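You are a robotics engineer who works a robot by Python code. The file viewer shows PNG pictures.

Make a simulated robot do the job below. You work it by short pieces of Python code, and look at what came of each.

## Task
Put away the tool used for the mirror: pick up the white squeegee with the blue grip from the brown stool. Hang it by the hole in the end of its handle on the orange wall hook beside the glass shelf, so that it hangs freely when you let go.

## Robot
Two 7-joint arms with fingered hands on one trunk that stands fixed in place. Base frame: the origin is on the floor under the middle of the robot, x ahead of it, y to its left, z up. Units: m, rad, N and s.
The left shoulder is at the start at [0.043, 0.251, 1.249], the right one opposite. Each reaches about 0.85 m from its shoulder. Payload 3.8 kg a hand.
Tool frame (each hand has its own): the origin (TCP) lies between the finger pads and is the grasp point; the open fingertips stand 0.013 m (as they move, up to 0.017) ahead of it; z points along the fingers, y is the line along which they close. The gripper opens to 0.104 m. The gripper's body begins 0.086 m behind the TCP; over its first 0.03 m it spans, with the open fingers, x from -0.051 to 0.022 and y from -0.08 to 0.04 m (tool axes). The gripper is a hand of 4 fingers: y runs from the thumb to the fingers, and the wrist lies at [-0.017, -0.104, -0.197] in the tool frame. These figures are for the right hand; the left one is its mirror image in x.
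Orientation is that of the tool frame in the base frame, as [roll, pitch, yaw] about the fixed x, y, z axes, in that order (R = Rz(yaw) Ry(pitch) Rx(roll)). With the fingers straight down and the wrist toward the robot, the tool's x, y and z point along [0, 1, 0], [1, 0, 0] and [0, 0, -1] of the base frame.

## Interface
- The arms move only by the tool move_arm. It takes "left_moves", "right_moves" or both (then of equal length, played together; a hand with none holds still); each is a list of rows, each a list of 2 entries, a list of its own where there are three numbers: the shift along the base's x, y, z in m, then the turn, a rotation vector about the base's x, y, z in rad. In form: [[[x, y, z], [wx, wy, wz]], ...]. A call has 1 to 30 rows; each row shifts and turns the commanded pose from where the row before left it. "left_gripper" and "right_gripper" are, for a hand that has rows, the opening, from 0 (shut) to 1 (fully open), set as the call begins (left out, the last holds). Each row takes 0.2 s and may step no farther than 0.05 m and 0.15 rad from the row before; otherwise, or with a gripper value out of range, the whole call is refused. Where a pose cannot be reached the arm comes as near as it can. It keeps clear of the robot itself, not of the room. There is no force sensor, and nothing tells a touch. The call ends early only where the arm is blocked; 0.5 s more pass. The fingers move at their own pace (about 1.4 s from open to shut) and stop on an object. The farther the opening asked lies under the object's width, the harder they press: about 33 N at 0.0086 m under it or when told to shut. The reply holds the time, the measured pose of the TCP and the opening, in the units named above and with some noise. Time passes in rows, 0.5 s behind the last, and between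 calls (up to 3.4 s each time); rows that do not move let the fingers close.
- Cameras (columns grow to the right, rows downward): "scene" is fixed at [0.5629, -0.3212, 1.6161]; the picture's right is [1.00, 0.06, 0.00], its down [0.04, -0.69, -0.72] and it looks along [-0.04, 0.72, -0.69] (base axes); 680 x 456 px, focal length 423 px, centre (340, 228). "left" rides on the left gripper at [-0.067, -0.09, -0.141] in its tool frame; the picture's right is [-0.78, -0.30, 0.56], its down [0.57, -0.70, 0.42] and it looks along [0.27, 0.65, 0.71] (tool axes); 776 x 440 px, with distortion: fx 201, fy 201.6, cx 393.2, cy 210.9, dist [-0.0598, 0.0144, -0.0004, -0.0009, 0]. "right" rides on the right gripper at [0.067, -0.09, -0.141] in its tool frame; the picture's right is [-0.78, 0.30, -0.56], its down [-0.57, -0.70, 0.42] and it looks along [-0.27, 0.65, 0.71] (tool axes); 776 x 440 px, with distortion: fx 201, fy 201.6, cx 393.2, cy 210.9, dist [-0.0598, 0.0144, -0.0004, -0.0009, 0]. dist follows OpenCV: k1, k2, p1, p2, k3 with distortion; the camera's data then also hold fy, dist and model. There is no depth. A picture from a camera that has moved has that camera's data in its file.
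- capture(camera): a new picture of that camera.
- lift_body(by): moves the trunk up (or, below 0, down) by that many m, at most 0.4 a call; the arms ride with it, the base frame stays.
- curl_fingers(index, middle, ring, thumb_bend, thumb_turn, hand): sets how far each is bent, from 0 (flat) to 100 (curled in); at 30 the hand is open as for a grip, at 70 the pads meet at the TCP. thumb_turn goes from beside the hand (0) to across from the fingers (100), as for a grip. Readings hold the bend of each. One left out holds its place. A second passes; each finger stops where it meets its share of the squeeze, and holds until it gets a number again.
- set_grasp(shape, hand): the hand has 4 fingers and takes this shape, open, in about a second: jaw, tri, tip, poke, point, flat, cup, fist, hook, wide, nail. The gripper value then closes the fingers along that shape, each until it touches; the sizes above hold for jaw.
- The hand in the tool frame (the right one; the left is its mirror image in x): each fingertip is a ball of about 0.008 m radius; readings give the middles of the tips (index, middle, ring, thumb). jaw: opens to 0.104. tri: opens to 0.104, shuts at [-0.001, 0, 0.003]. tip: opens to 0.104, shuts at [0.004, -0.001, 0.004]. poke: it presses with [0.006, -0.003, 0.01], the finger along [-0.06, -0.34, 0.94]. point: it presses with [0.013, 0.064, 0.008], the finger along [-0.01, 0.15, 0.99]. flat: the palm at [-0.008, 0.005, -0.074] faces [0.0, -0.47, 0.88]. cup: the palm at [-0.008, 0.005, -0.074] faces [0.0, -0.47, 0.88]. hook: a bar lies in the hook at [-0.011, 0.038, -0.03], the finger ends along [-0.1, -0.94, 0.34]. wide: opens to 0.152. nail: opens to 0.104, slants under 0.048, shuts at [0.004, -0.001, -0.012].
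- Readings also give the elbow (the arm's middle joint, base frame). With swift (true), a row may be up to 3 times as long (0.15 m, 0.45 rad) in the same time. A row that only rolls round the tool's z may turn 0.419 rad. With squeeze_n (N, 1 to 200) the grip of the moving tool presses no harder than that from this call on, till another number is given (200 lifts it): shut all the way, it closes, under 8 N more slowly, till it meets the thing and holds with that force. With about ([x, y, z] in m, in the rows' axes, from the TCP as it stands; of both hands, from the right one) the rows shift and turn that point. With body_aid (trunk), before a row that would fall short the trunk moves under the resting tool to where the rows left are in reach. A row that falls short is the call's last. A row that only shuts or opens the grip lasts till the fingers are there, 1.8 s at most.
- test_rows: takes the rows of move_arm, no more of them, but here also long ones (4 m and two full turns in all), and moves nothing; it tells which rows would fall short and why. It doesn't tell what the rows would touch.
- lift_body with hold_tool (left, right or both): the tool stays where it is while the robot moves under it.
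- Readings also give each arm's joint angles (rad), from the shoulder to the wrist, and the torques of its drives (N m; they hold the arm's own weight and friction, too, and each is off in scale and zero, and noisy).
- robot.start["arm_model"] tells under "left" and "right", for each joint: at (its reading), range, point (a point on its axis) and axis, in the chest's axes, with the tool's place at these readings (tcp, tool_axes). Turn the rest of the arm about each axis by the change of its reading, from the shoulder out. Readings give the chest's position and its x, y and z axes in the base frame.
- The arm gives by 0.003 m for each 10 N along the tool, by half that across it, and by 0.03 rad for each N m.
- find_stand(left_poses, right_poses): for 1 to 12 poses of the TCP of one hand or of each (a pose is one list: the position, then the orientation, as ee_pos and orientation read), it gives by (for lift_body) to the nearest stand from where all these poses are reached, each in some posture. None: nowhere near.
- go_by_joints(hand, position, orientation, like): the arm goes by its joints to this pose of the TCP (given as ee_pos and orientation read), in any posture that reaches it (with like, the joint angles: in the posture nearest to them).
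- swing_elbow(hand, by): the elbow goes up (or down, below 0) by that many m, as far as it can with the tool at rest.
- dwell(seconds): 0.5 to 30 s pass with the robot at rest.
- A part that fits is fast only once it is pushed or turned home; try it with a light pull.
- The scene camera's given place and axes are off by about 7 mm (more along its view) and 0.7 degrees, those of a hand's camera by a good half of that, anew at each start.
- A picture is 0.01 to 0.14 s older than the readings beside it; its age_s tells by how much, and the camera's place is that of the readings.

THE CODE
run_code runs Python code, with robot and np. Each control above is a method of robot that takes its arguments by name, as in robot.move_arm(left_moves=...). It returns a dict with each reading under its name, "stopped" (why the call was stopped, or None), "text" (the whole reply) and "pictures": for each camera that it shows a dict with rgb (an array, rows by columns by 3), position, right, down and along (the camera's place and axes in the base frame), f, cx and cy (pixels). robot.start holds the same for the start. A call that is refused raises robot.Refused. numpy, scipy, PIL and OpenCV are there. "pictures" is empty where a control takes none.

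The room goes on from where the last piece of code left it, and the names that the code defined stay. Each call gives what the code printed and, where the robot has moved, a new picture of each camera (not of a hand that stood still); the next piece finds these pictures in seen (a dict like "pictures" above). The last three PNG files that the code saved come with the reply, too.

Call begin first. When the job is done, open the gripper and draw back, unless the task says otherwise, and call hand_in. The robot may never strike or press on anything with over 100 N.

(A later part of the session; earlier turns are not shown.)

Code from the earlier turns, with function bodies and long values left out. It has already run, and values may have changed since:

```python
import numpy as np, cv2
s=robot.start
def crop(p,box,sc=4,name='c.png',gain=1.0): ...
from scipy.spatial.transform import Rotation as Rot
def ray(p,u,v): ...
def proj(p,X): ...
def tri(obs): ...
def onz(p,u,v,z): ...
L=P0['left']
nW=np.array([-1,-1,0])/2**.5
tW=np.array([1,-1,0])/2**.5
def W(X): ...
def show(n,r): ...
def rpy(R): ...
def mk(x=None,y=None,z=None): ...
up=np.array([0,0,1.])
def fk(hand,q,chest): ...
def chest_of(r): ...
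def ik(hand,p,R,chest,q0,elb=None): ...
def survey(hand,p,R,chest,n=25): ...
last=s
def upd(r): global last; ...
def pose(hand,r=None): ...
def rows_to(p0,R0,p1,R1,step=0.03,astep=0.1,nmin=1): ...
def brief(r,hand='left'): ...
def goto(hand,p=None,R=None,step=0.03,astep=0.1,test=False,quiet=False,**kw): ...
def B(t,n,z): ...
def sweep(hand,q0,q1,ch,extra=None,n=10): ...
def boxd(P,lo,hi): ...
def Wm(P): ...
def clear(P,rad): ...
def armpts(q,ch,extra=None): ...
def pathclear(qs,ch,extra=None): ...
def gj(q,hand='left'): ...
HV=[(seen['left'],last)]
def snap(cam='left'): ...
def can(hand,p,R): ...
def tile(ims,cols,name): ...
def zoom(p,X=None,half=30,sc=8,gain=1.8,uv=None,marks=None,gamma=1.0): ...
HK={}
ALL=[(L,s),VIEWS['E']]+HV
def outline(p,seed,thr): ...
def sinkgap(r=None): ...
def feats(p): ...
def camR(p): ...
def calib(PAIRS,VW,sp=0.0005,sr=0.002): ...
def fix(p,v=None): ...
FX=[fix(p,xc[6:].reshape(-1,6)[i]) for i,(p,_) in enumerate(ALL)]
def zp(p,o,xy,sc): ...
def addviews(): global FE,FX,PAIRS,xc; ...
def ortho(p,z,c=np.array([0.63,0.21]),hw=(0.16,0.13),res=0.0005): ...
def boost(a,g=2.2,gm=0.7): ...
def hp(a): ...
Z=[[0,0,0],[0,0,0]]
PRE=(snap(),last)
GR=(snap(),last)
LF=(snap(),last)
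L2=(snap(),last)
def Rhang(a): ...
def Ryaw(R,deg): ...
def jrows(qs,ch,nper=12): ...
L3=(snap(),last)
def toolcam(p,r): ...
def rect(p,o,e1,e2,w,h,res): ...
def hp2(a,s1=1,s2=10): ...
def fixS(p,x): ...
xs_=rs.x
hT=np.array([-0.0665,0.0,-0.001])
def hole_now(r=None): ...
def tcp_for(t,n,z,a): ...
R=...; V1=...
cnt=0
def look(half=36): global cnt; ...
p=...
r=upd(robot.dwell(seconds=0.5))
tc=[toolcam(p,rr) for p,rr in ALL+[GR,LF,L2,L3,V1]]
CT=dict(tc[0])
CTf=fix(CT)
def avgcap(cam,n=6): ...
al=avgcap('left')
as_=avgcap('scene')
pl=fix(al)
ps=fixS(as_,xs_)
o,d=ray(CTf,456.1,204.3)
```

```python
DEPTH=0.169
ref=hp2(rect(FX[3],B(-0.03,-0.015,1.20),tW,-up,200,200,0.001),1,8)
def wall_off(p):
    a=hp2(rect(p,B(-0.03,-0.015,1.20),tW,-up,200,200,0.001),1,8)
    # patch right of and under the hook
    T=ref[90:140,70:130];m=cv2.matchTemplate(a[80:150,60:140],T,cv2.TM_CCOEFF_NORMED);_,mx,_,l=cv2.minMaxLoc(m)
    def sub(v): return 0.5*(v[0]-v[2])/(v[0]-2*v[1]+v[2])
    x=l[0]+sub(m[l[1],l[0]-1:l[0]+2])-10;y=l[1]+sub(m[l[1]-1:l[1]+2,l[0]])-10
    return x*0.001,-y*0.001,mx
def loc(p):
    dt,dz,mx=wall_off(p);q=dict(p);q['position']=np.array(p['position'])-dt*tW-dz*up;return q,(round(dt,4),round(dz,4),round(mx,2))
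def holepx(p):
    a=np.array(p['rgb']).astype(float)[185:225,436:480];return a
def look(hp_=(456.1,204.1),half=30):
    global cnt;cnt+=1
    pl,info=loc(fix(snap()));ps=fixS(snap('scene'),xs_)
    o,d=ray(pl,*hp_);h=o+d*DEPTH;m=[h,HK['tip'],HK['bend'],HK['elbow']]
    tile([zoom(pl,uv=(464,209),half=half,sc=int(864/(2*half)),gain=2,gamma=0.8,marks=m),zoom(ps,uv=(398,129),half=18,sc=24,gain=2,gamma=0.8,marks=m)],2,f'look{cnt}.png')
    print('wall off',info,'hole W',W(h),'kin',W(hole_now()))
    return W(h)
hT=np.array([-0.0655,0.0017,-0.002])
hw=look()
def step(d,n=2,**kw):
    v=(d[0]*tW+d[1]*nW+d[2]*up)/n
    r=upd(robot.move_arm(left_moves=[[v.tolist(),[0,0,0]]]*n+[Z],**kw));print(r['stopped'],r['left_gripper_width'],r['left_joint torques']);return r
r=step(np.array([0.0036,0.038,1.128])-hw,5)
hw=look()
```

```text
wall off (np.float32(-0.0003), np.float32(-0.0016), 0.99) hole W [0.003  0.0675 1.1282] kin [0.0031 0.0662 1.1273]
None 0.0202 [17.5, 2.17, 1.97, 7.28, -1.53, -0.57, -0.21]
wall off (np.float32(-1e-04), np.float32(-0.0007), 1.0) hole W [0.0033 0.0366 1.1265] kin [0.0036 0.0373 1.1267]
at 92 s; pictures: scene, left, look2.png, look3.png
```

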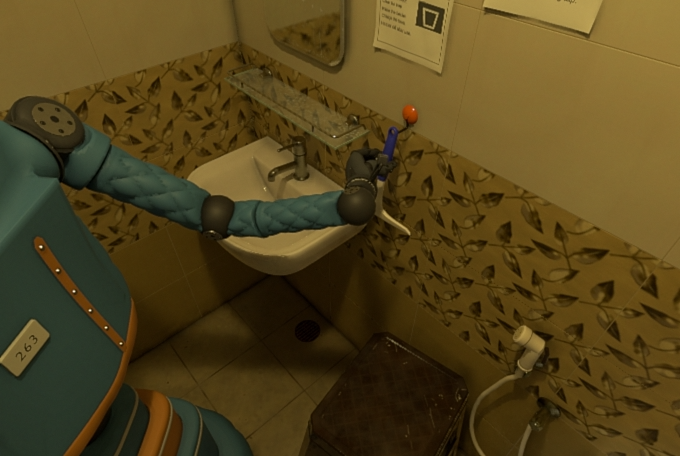

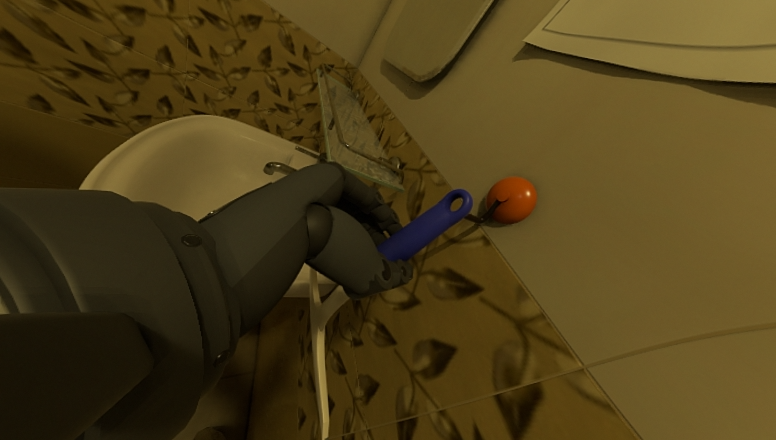

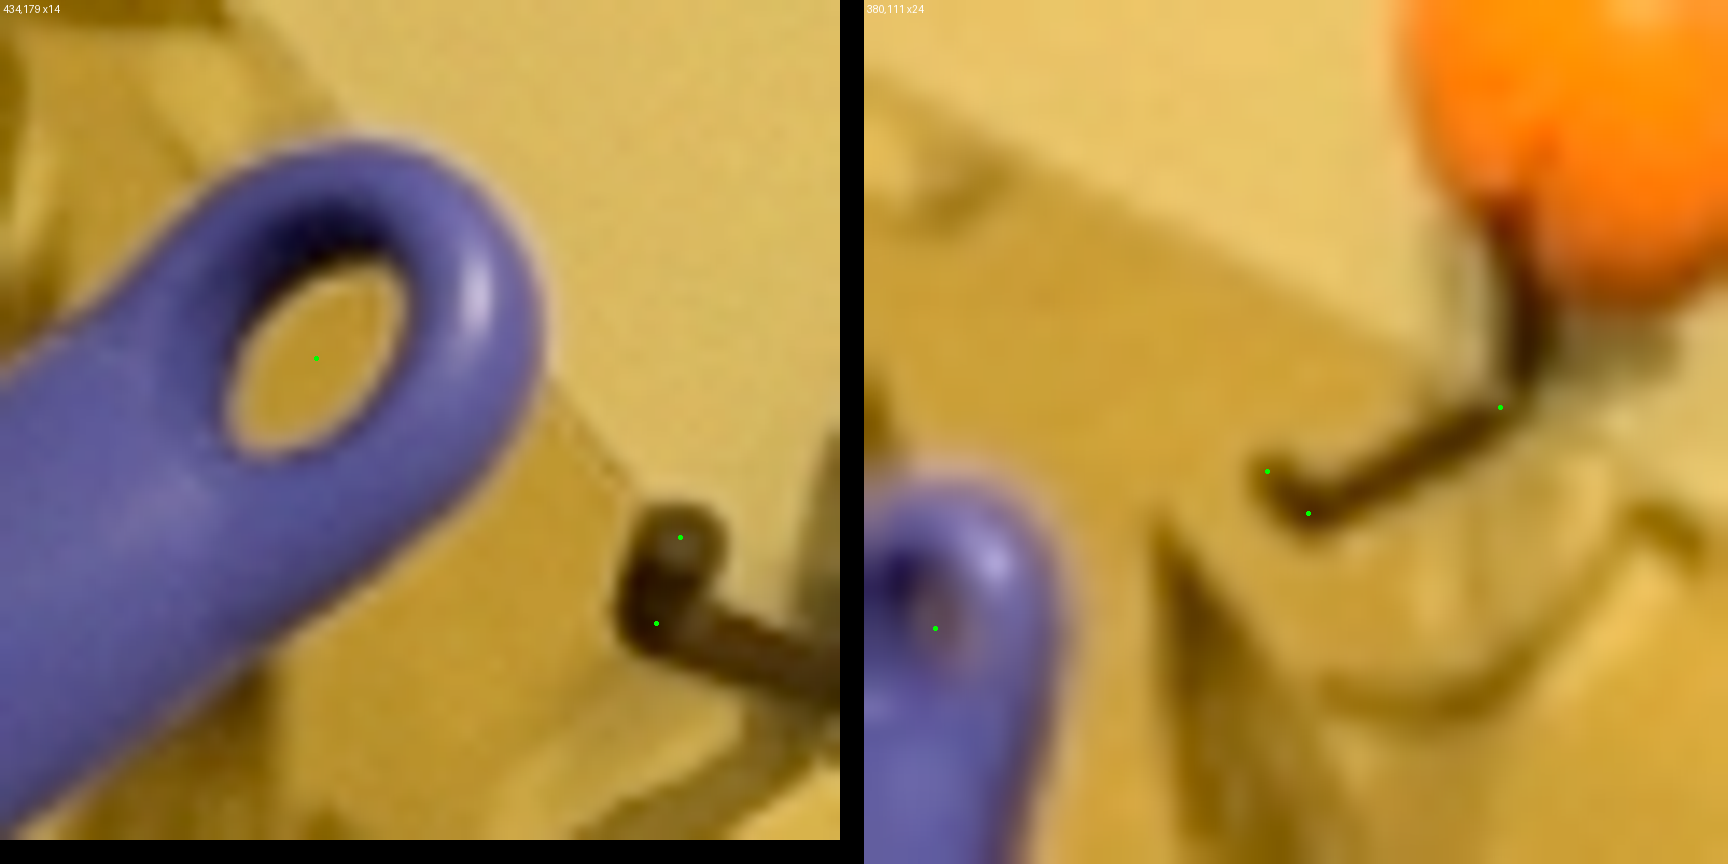

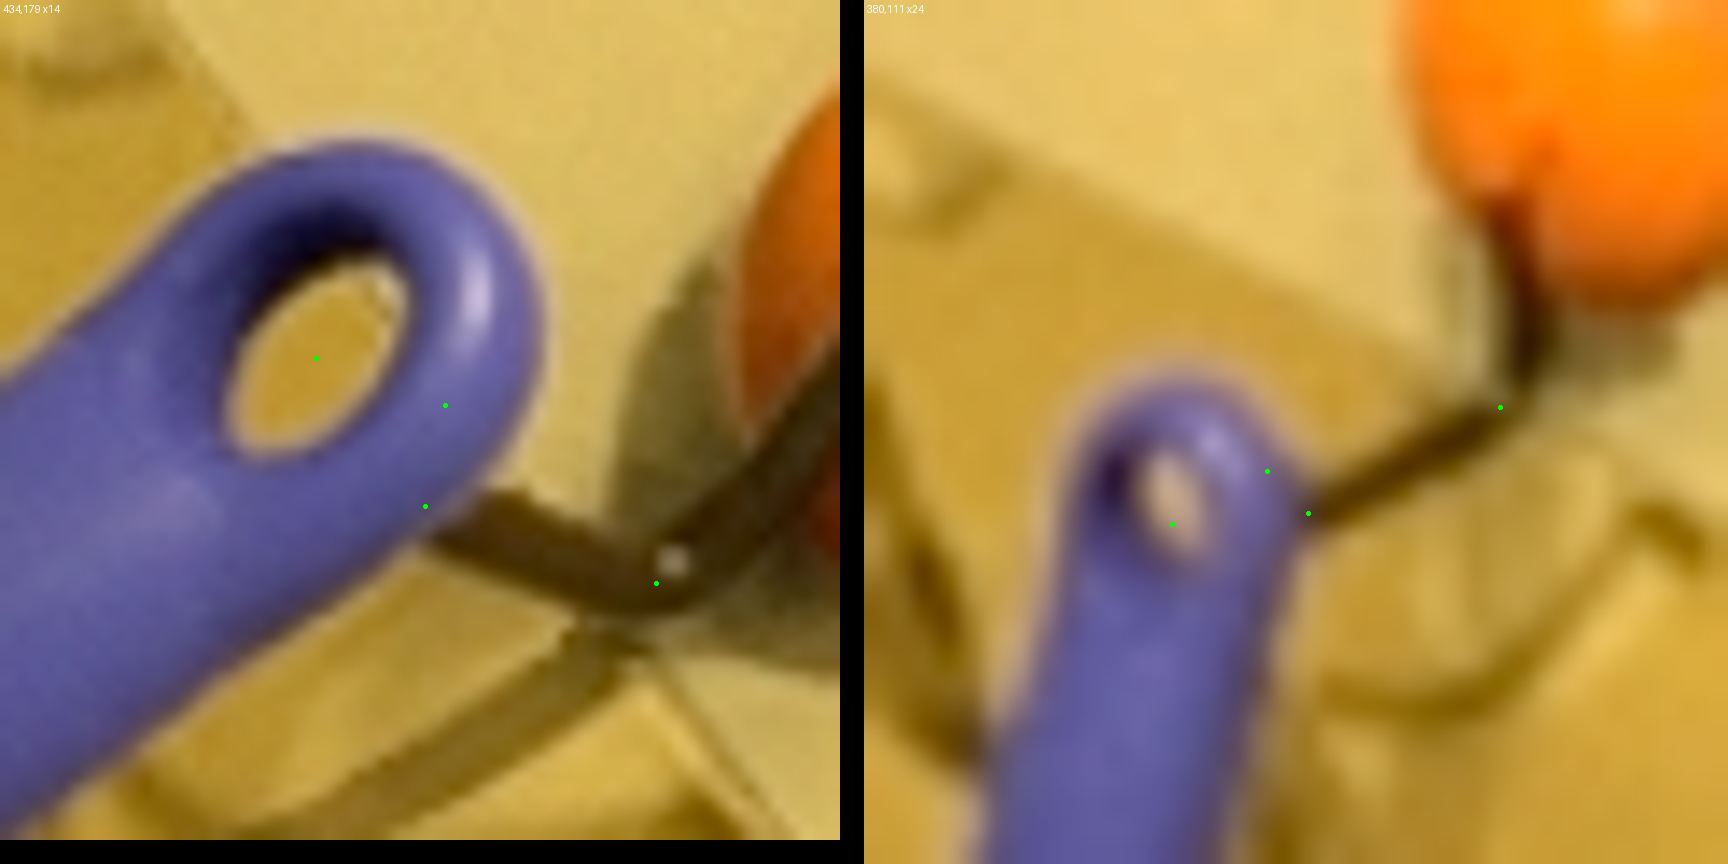

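```python
r=step(np.array([0.0041,0.0275,1.1272])-hw,3)
hw=look()
```

```text
None 0.0202 [17.99, 2.57, 2.0, 7.33, -1.52, -0.59, -0.17]
wall off (np.float32(1e-04), np.float32(-0.0004), 0.99) hole W [0.0031 0.0285 1.1276] kin [0.0044 0.0284 1.126 ]
at 93 s; pictures: scene, left, look4.png
```

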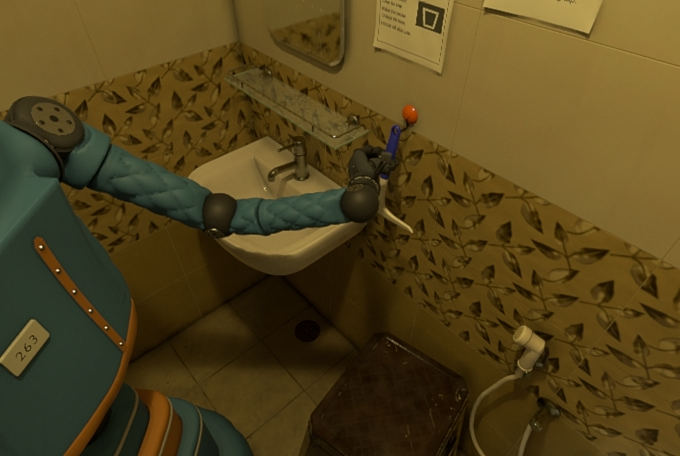

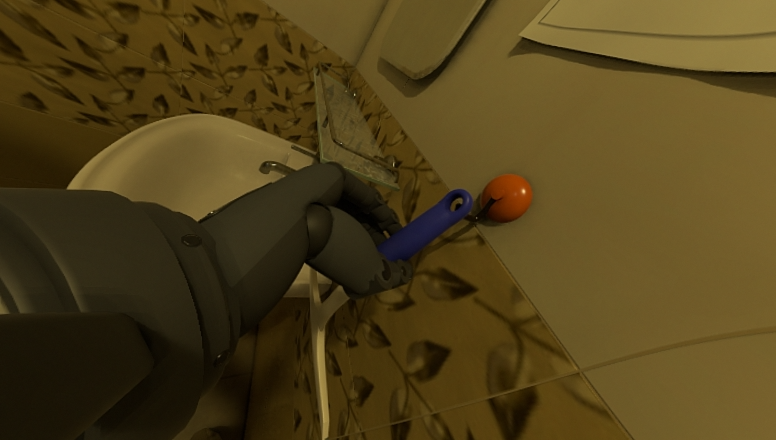

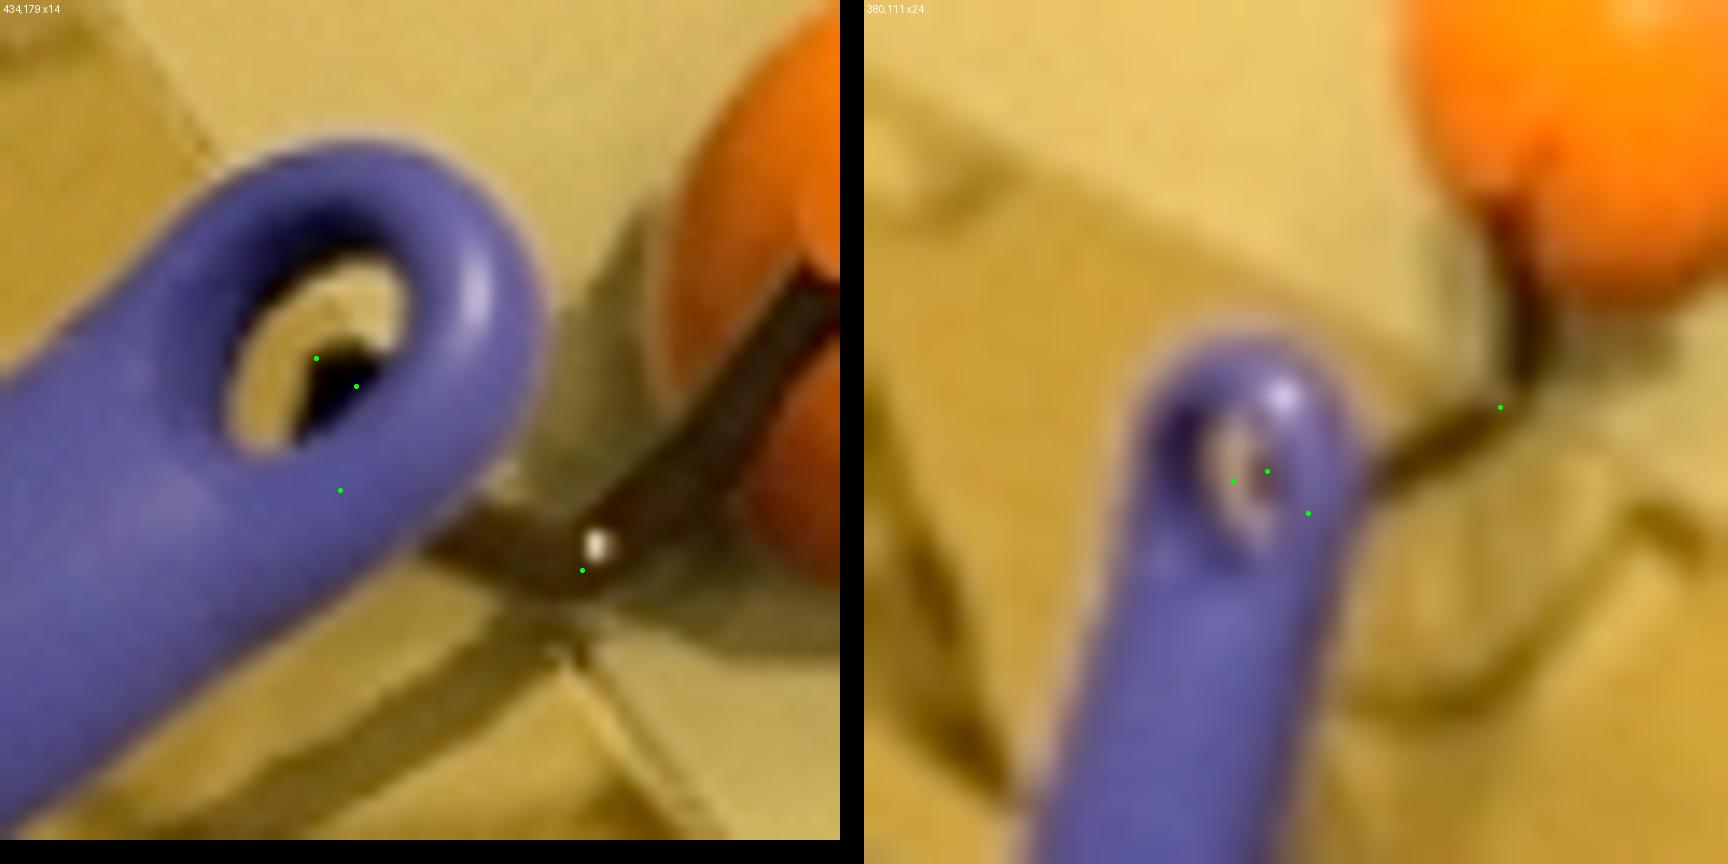

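```python
r=step([0.0006,-0.006,-0.002],2)
hw=look()
```

```text
None 0.0202 [18.17, 2.92, 2.0, 7.03, -1.53, -0.52, -0.18]
wall off (np.float32(-0.0007), np.float32(-0.0), 0.99) hole W [0.0032 0.0209 1.1256] kin [0.0032 0.0217 1.1246]
at 94 s; pictures: scene, left, look5.png
```

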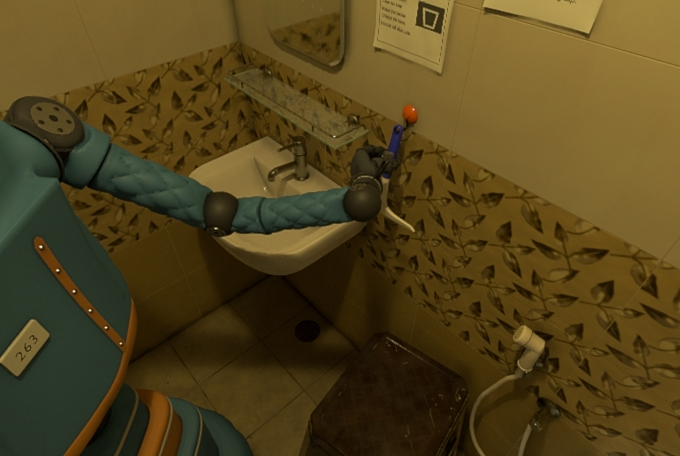

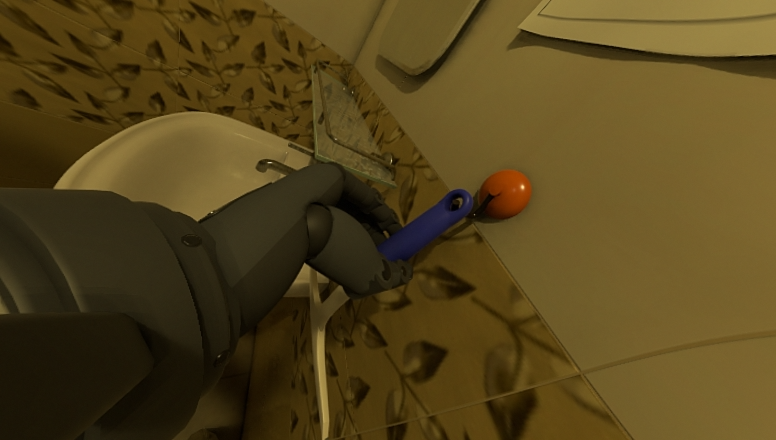

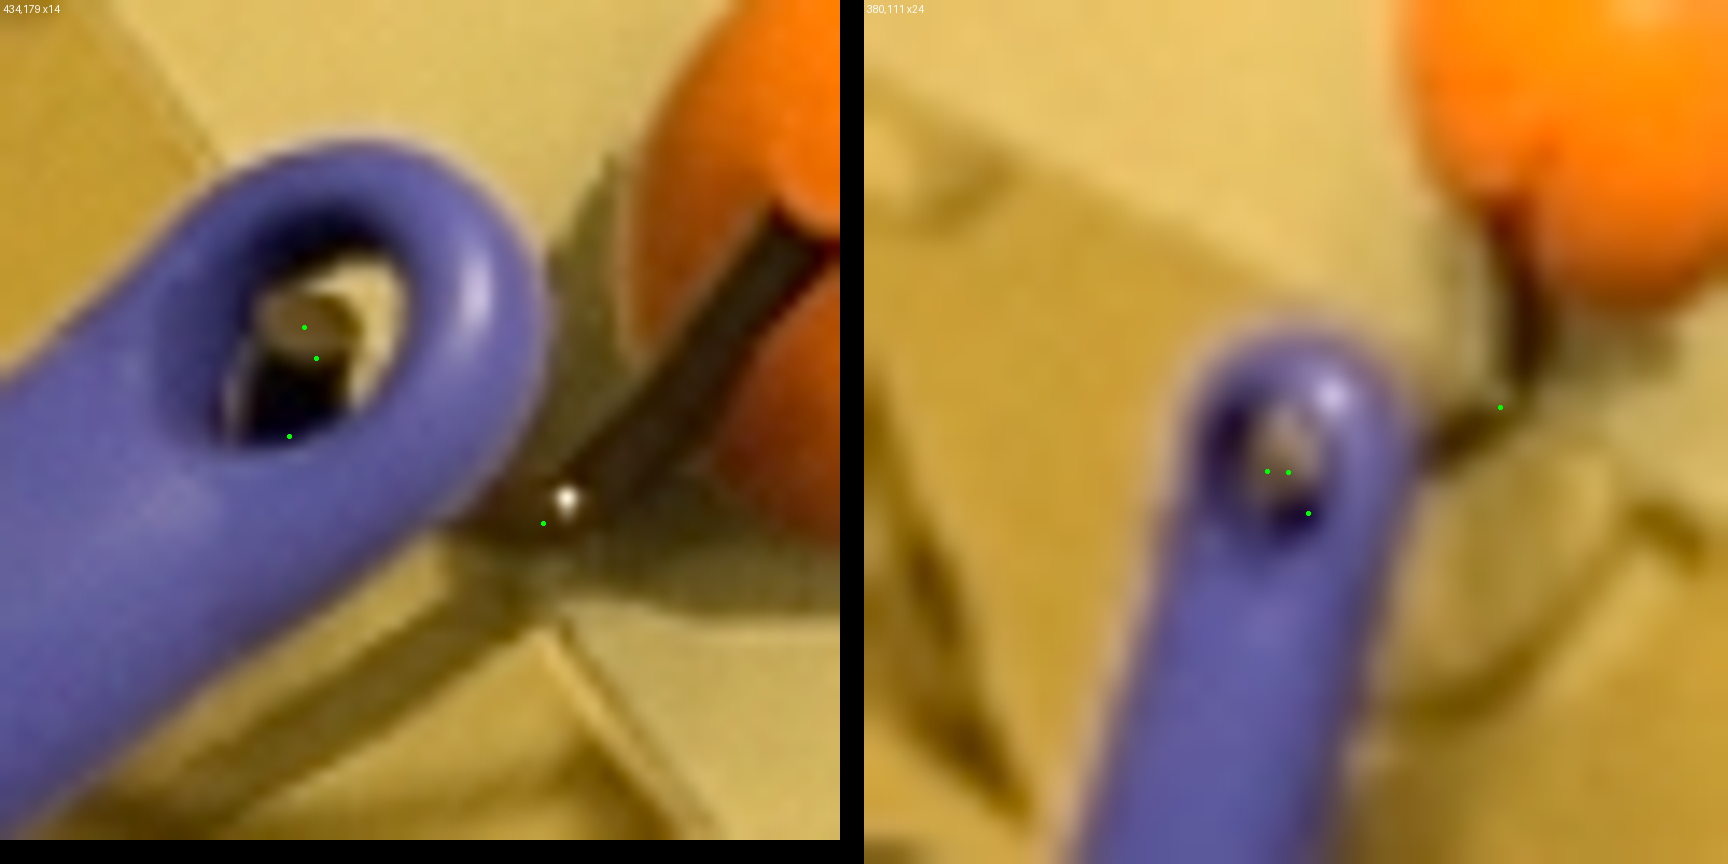

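```python
r=step([0.0006,-0.005,-0.003],2)
hw=look()
r=step([0.0004,-0.006,-0.001],2)
hw=look()
```

```text
None 0.0202 [17.83, 1.93, 1.83, 7.5, -1.55, -0.48, -0.26]
wall off (np.float32(-0.0), np.float32(-0.0), 1.0) hole W [0.004  0.0154 1.1219] kin [0.0043 0.0173 1.1215]
None 0.0202 [17.6, 1.96, 1.8, 7.53, -1.56, -0.39, -0.25]
wall off (np.float32(1e-04), np.float32(-0.0002), 1.0) hole W [0.0047 0.0102 1.1207] kin [0.006  0.0101 1.1199]
at 95 s; pictures: scene, left, look6.png, look7.png
```

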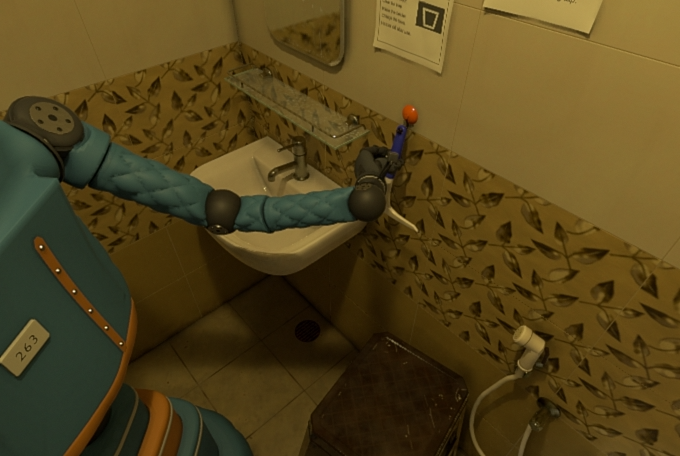

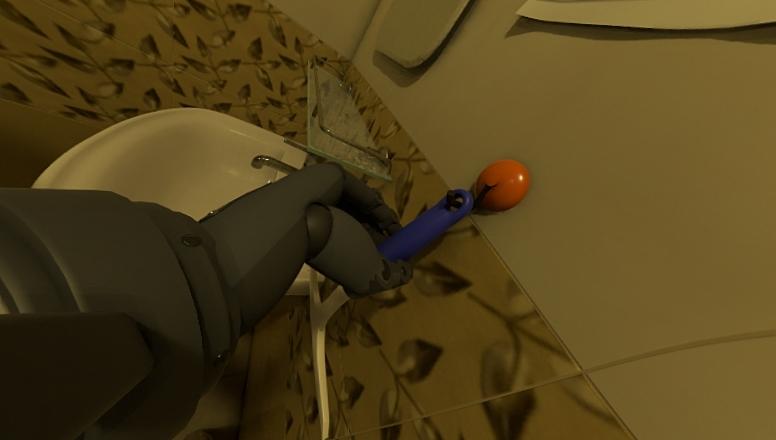

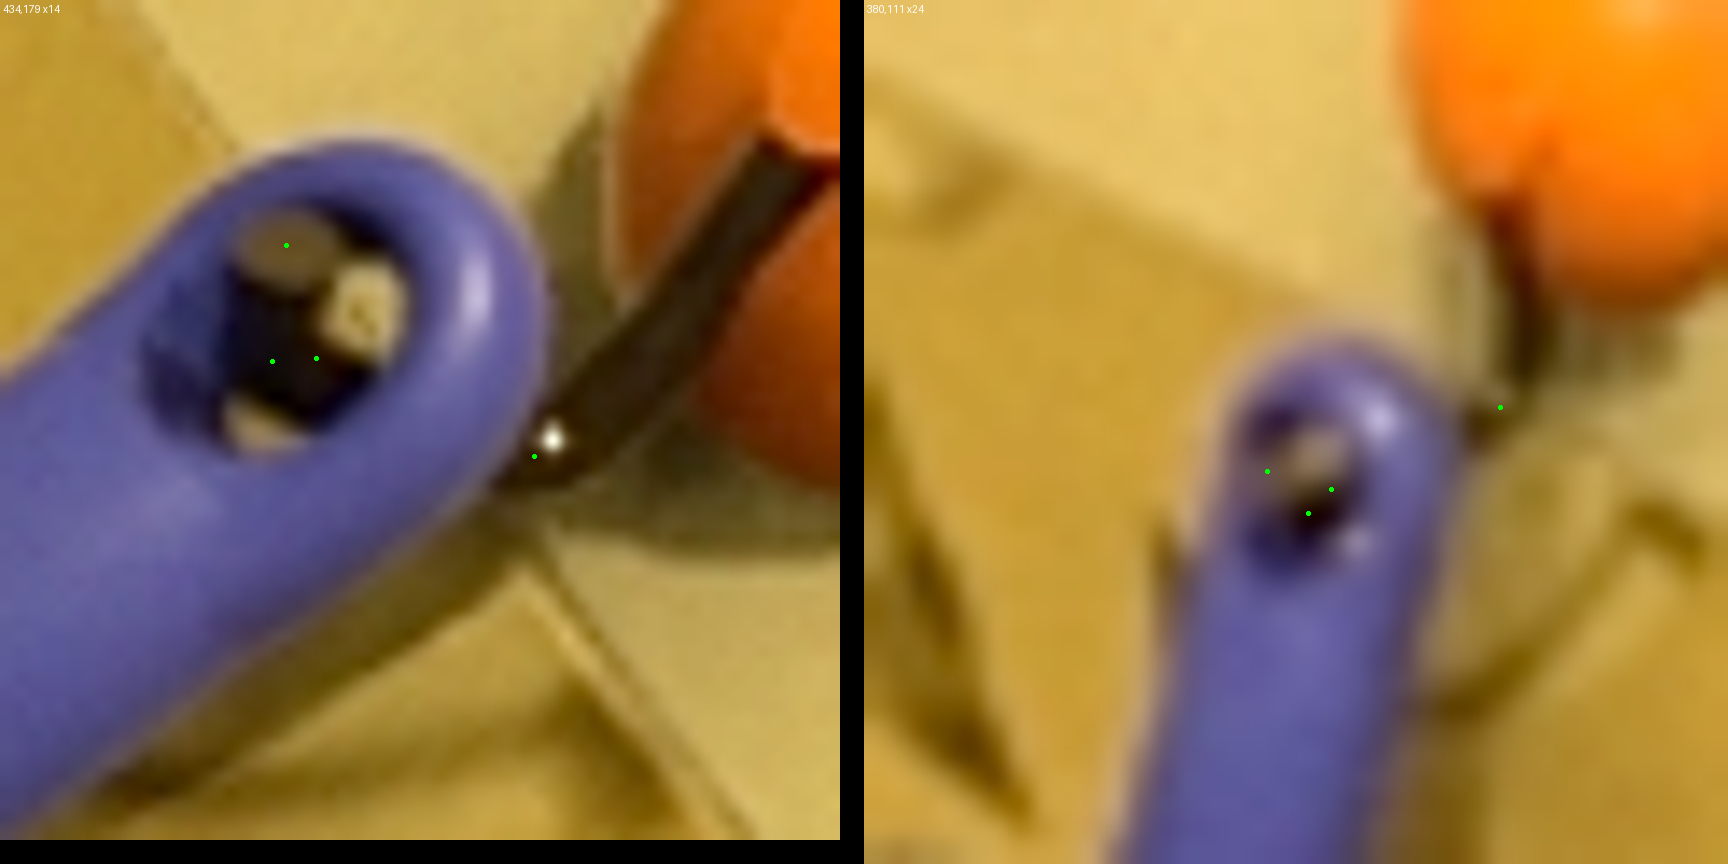

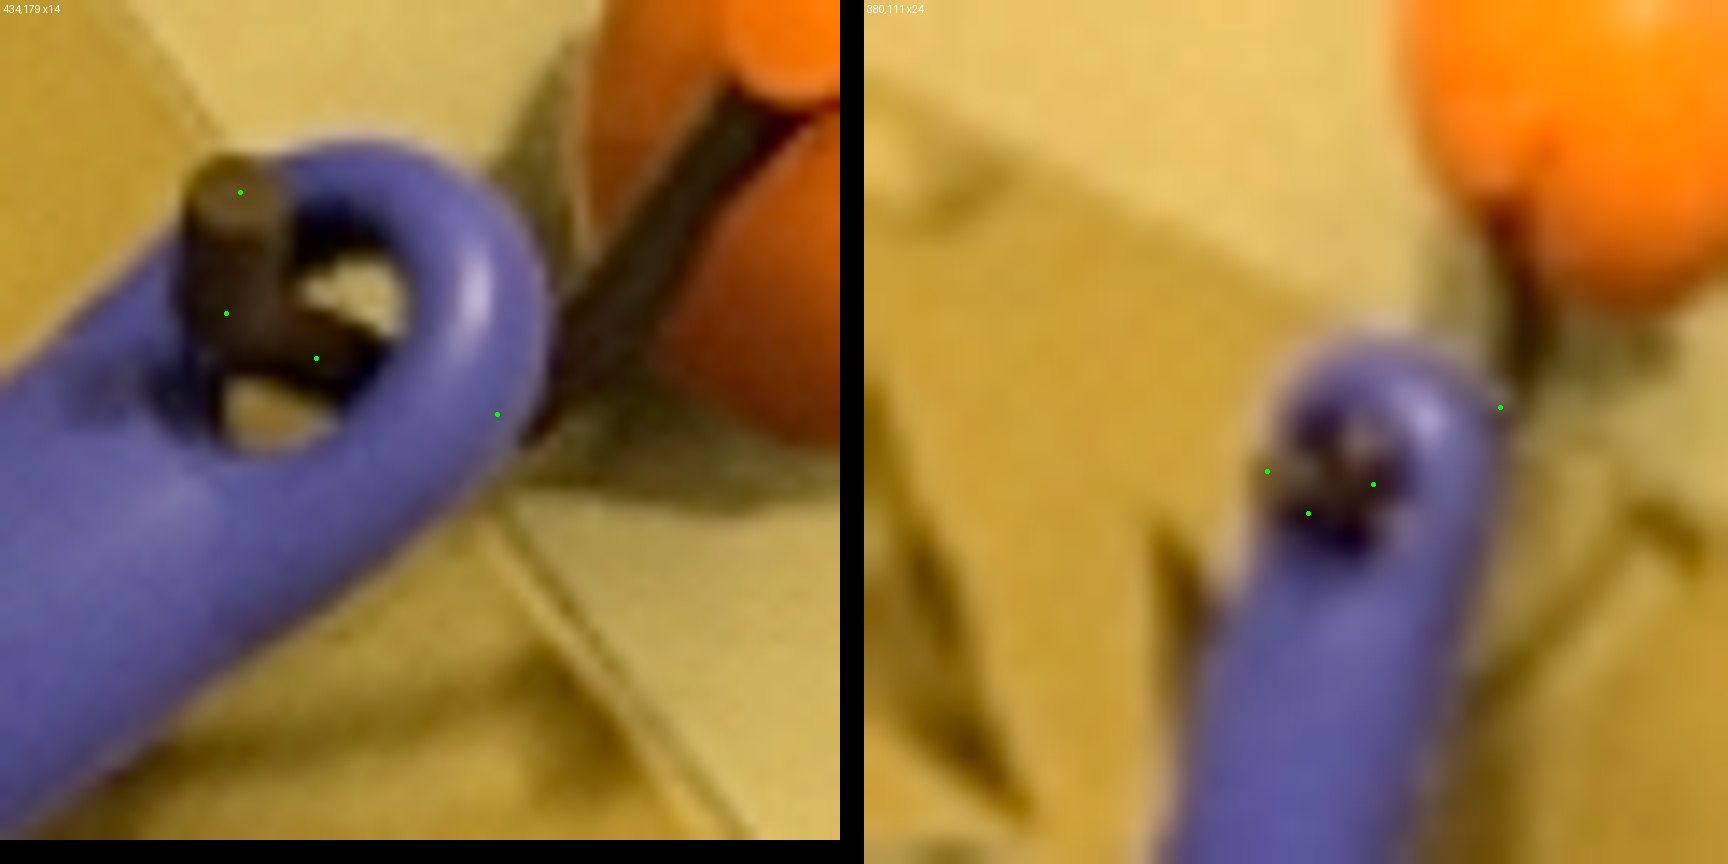

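```python
w=Rot.from_matrix(Rhang(9)@Rhang(18).T).as_rotvec()
P_,R_=pose('left');ab=(R_@hT).tolist()
rows=[[[0,0,0],(w/6).tolist()]]*6+[Z]
print(robot.test_rows(left_moves=rows,about=ab)['text'])
r=upd(robot.move_arm(left_moves=rows,about=ab));brief(r)
hw=look()
r=step(np.array([0.0045,0.009,1.118])-hw,2)
hw=look()
```

```text
every row is in reach
left fingertips at the last pose, as now bent (base frame): [[0.645, 0.517, 1.063], [0.643, 0.514, 1.045], [0.638, 0.509, 1.025], [0.669, 0.489, 1.055]]
stopped None t 96.9 pos [0.6535, 0.5011, 1.0567] ori [3.12, 1.407, -2.376] w 0.0199 
  q [0.85, 0.208, -0.258, 1.012, 2.032, 1.567, -0.286] elb [0.2875, 0.3087, 1.0459] chest [0.0266, -0.0001, 1.2497] 
  tq [17.9, 2.32, 1.93, 7.52, -1.62, -0.3, -0.25]
wall off (np.float32(0.0008), np.float32(0.0012), 1.0) hole W [0.0053 0.01   1.1211] kin [0.0059 0.0107 1.1217]
None 0.0199 [17.78, 2.13, 1.83, 7.24, -1.54, -0.34, -0.25]
wall off (np.float32(0.0008), np.float32(-0.0007), 1.0) hole W [0.0053 0.0098 1.1188] kin [0.0059 0.01   1.1186]
at 98 s; pictures: scene, left, look8.png, look9.png
```

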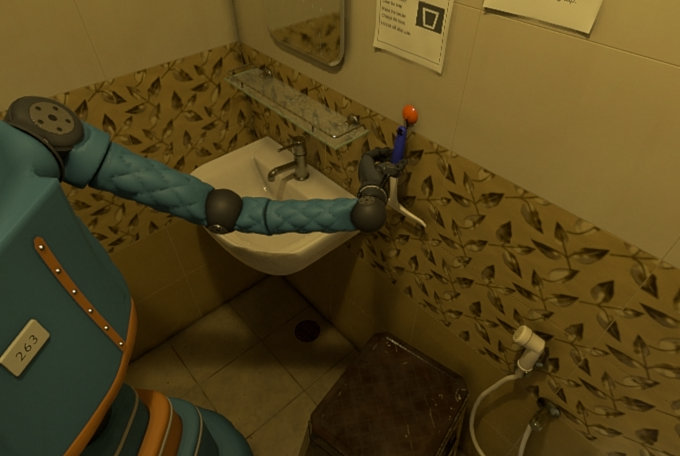

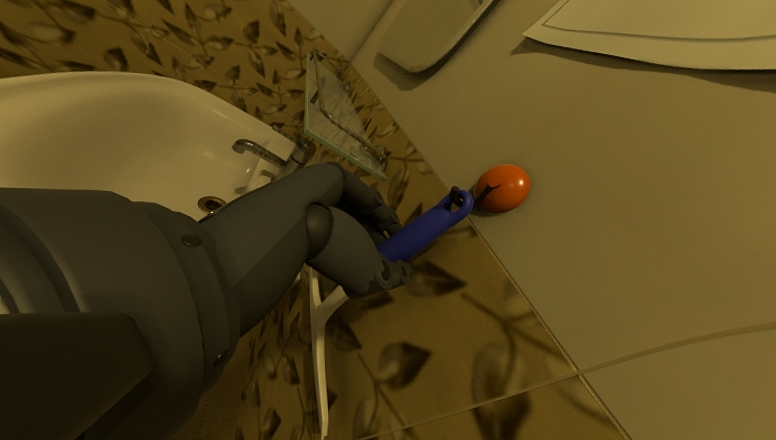

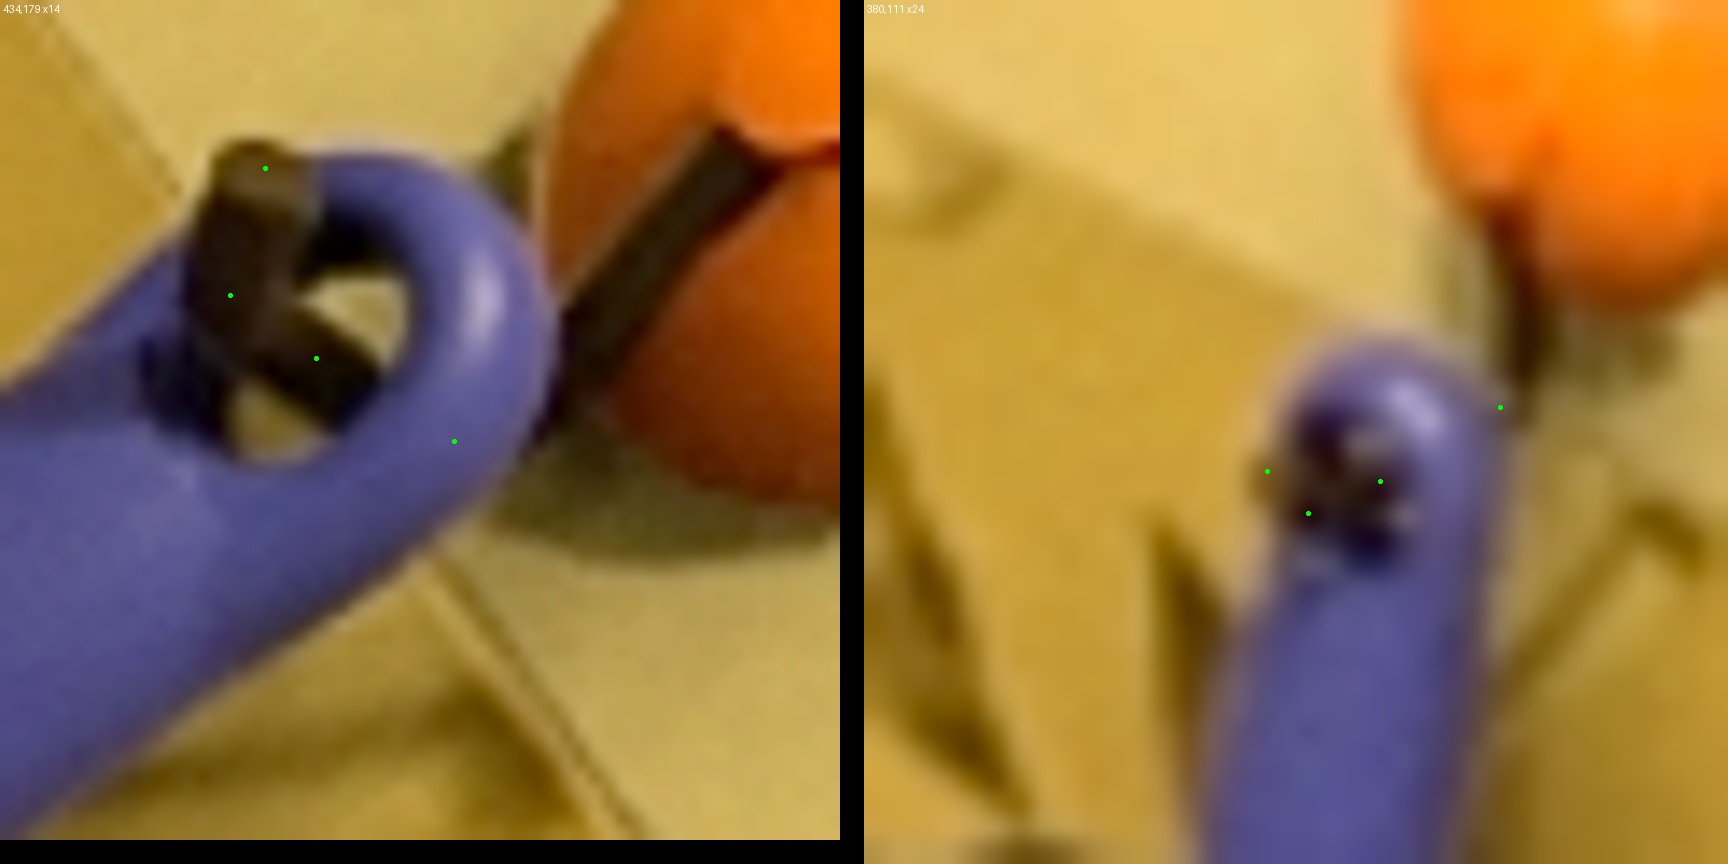

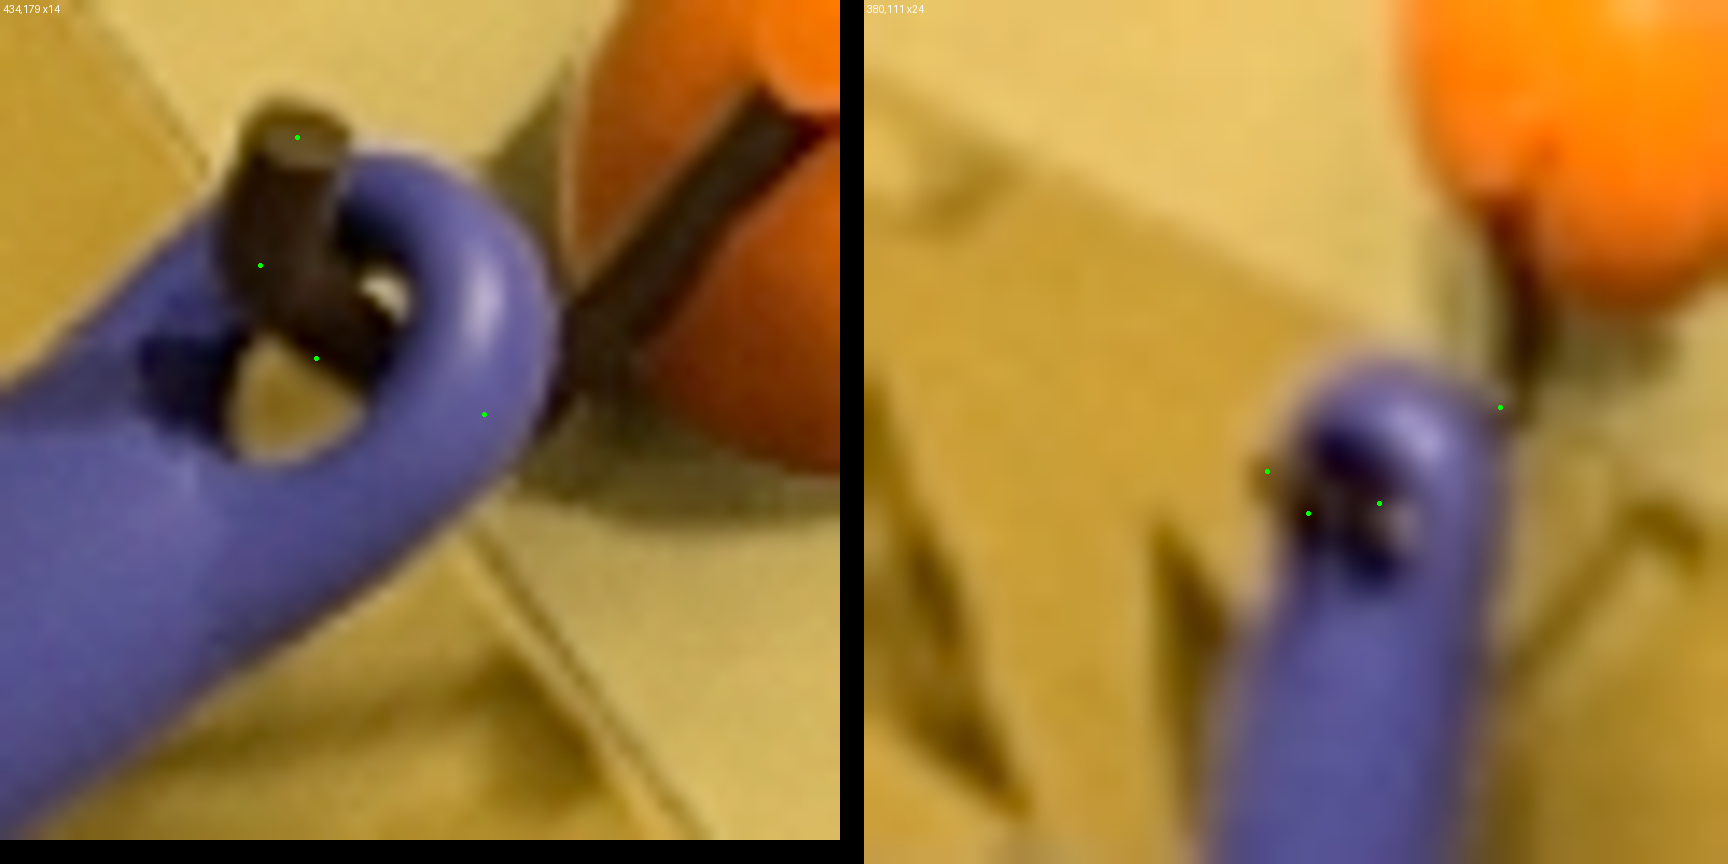

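```python
r=step([0,0,-0.001],1)
r=upd(robot.move_arm(left_moves=[Z]*3,left_gripper=0.33));print(r['left_gripper_width'])
hw=look(half=48)
r=upd(robot.move_arm(left_moves=[Z]*4,left_gripper=0.55));print(r['left_gripper_width'])
hw=look(half=48)
```

```text
None 0.0199 [16.87, 2.3, 2.09, 5.62, -0.95, -0.14, -0.33]
0.0346
wall off (np.float32(0.0012), np.float32(0.0012), 0.99) hole W [0.0046 0.0083 1.1169] kin [0.0054 0.0103 1.1157]
0.0555
wall off (np.float32(0.0012), np.float32(0.0011), 0.99) hole W [0.0045 0.0082 1.117 ] kin [0.0053 0.0102 1.1158]
at 101 s; pictures: scene, left, look10.png, look11.png
```

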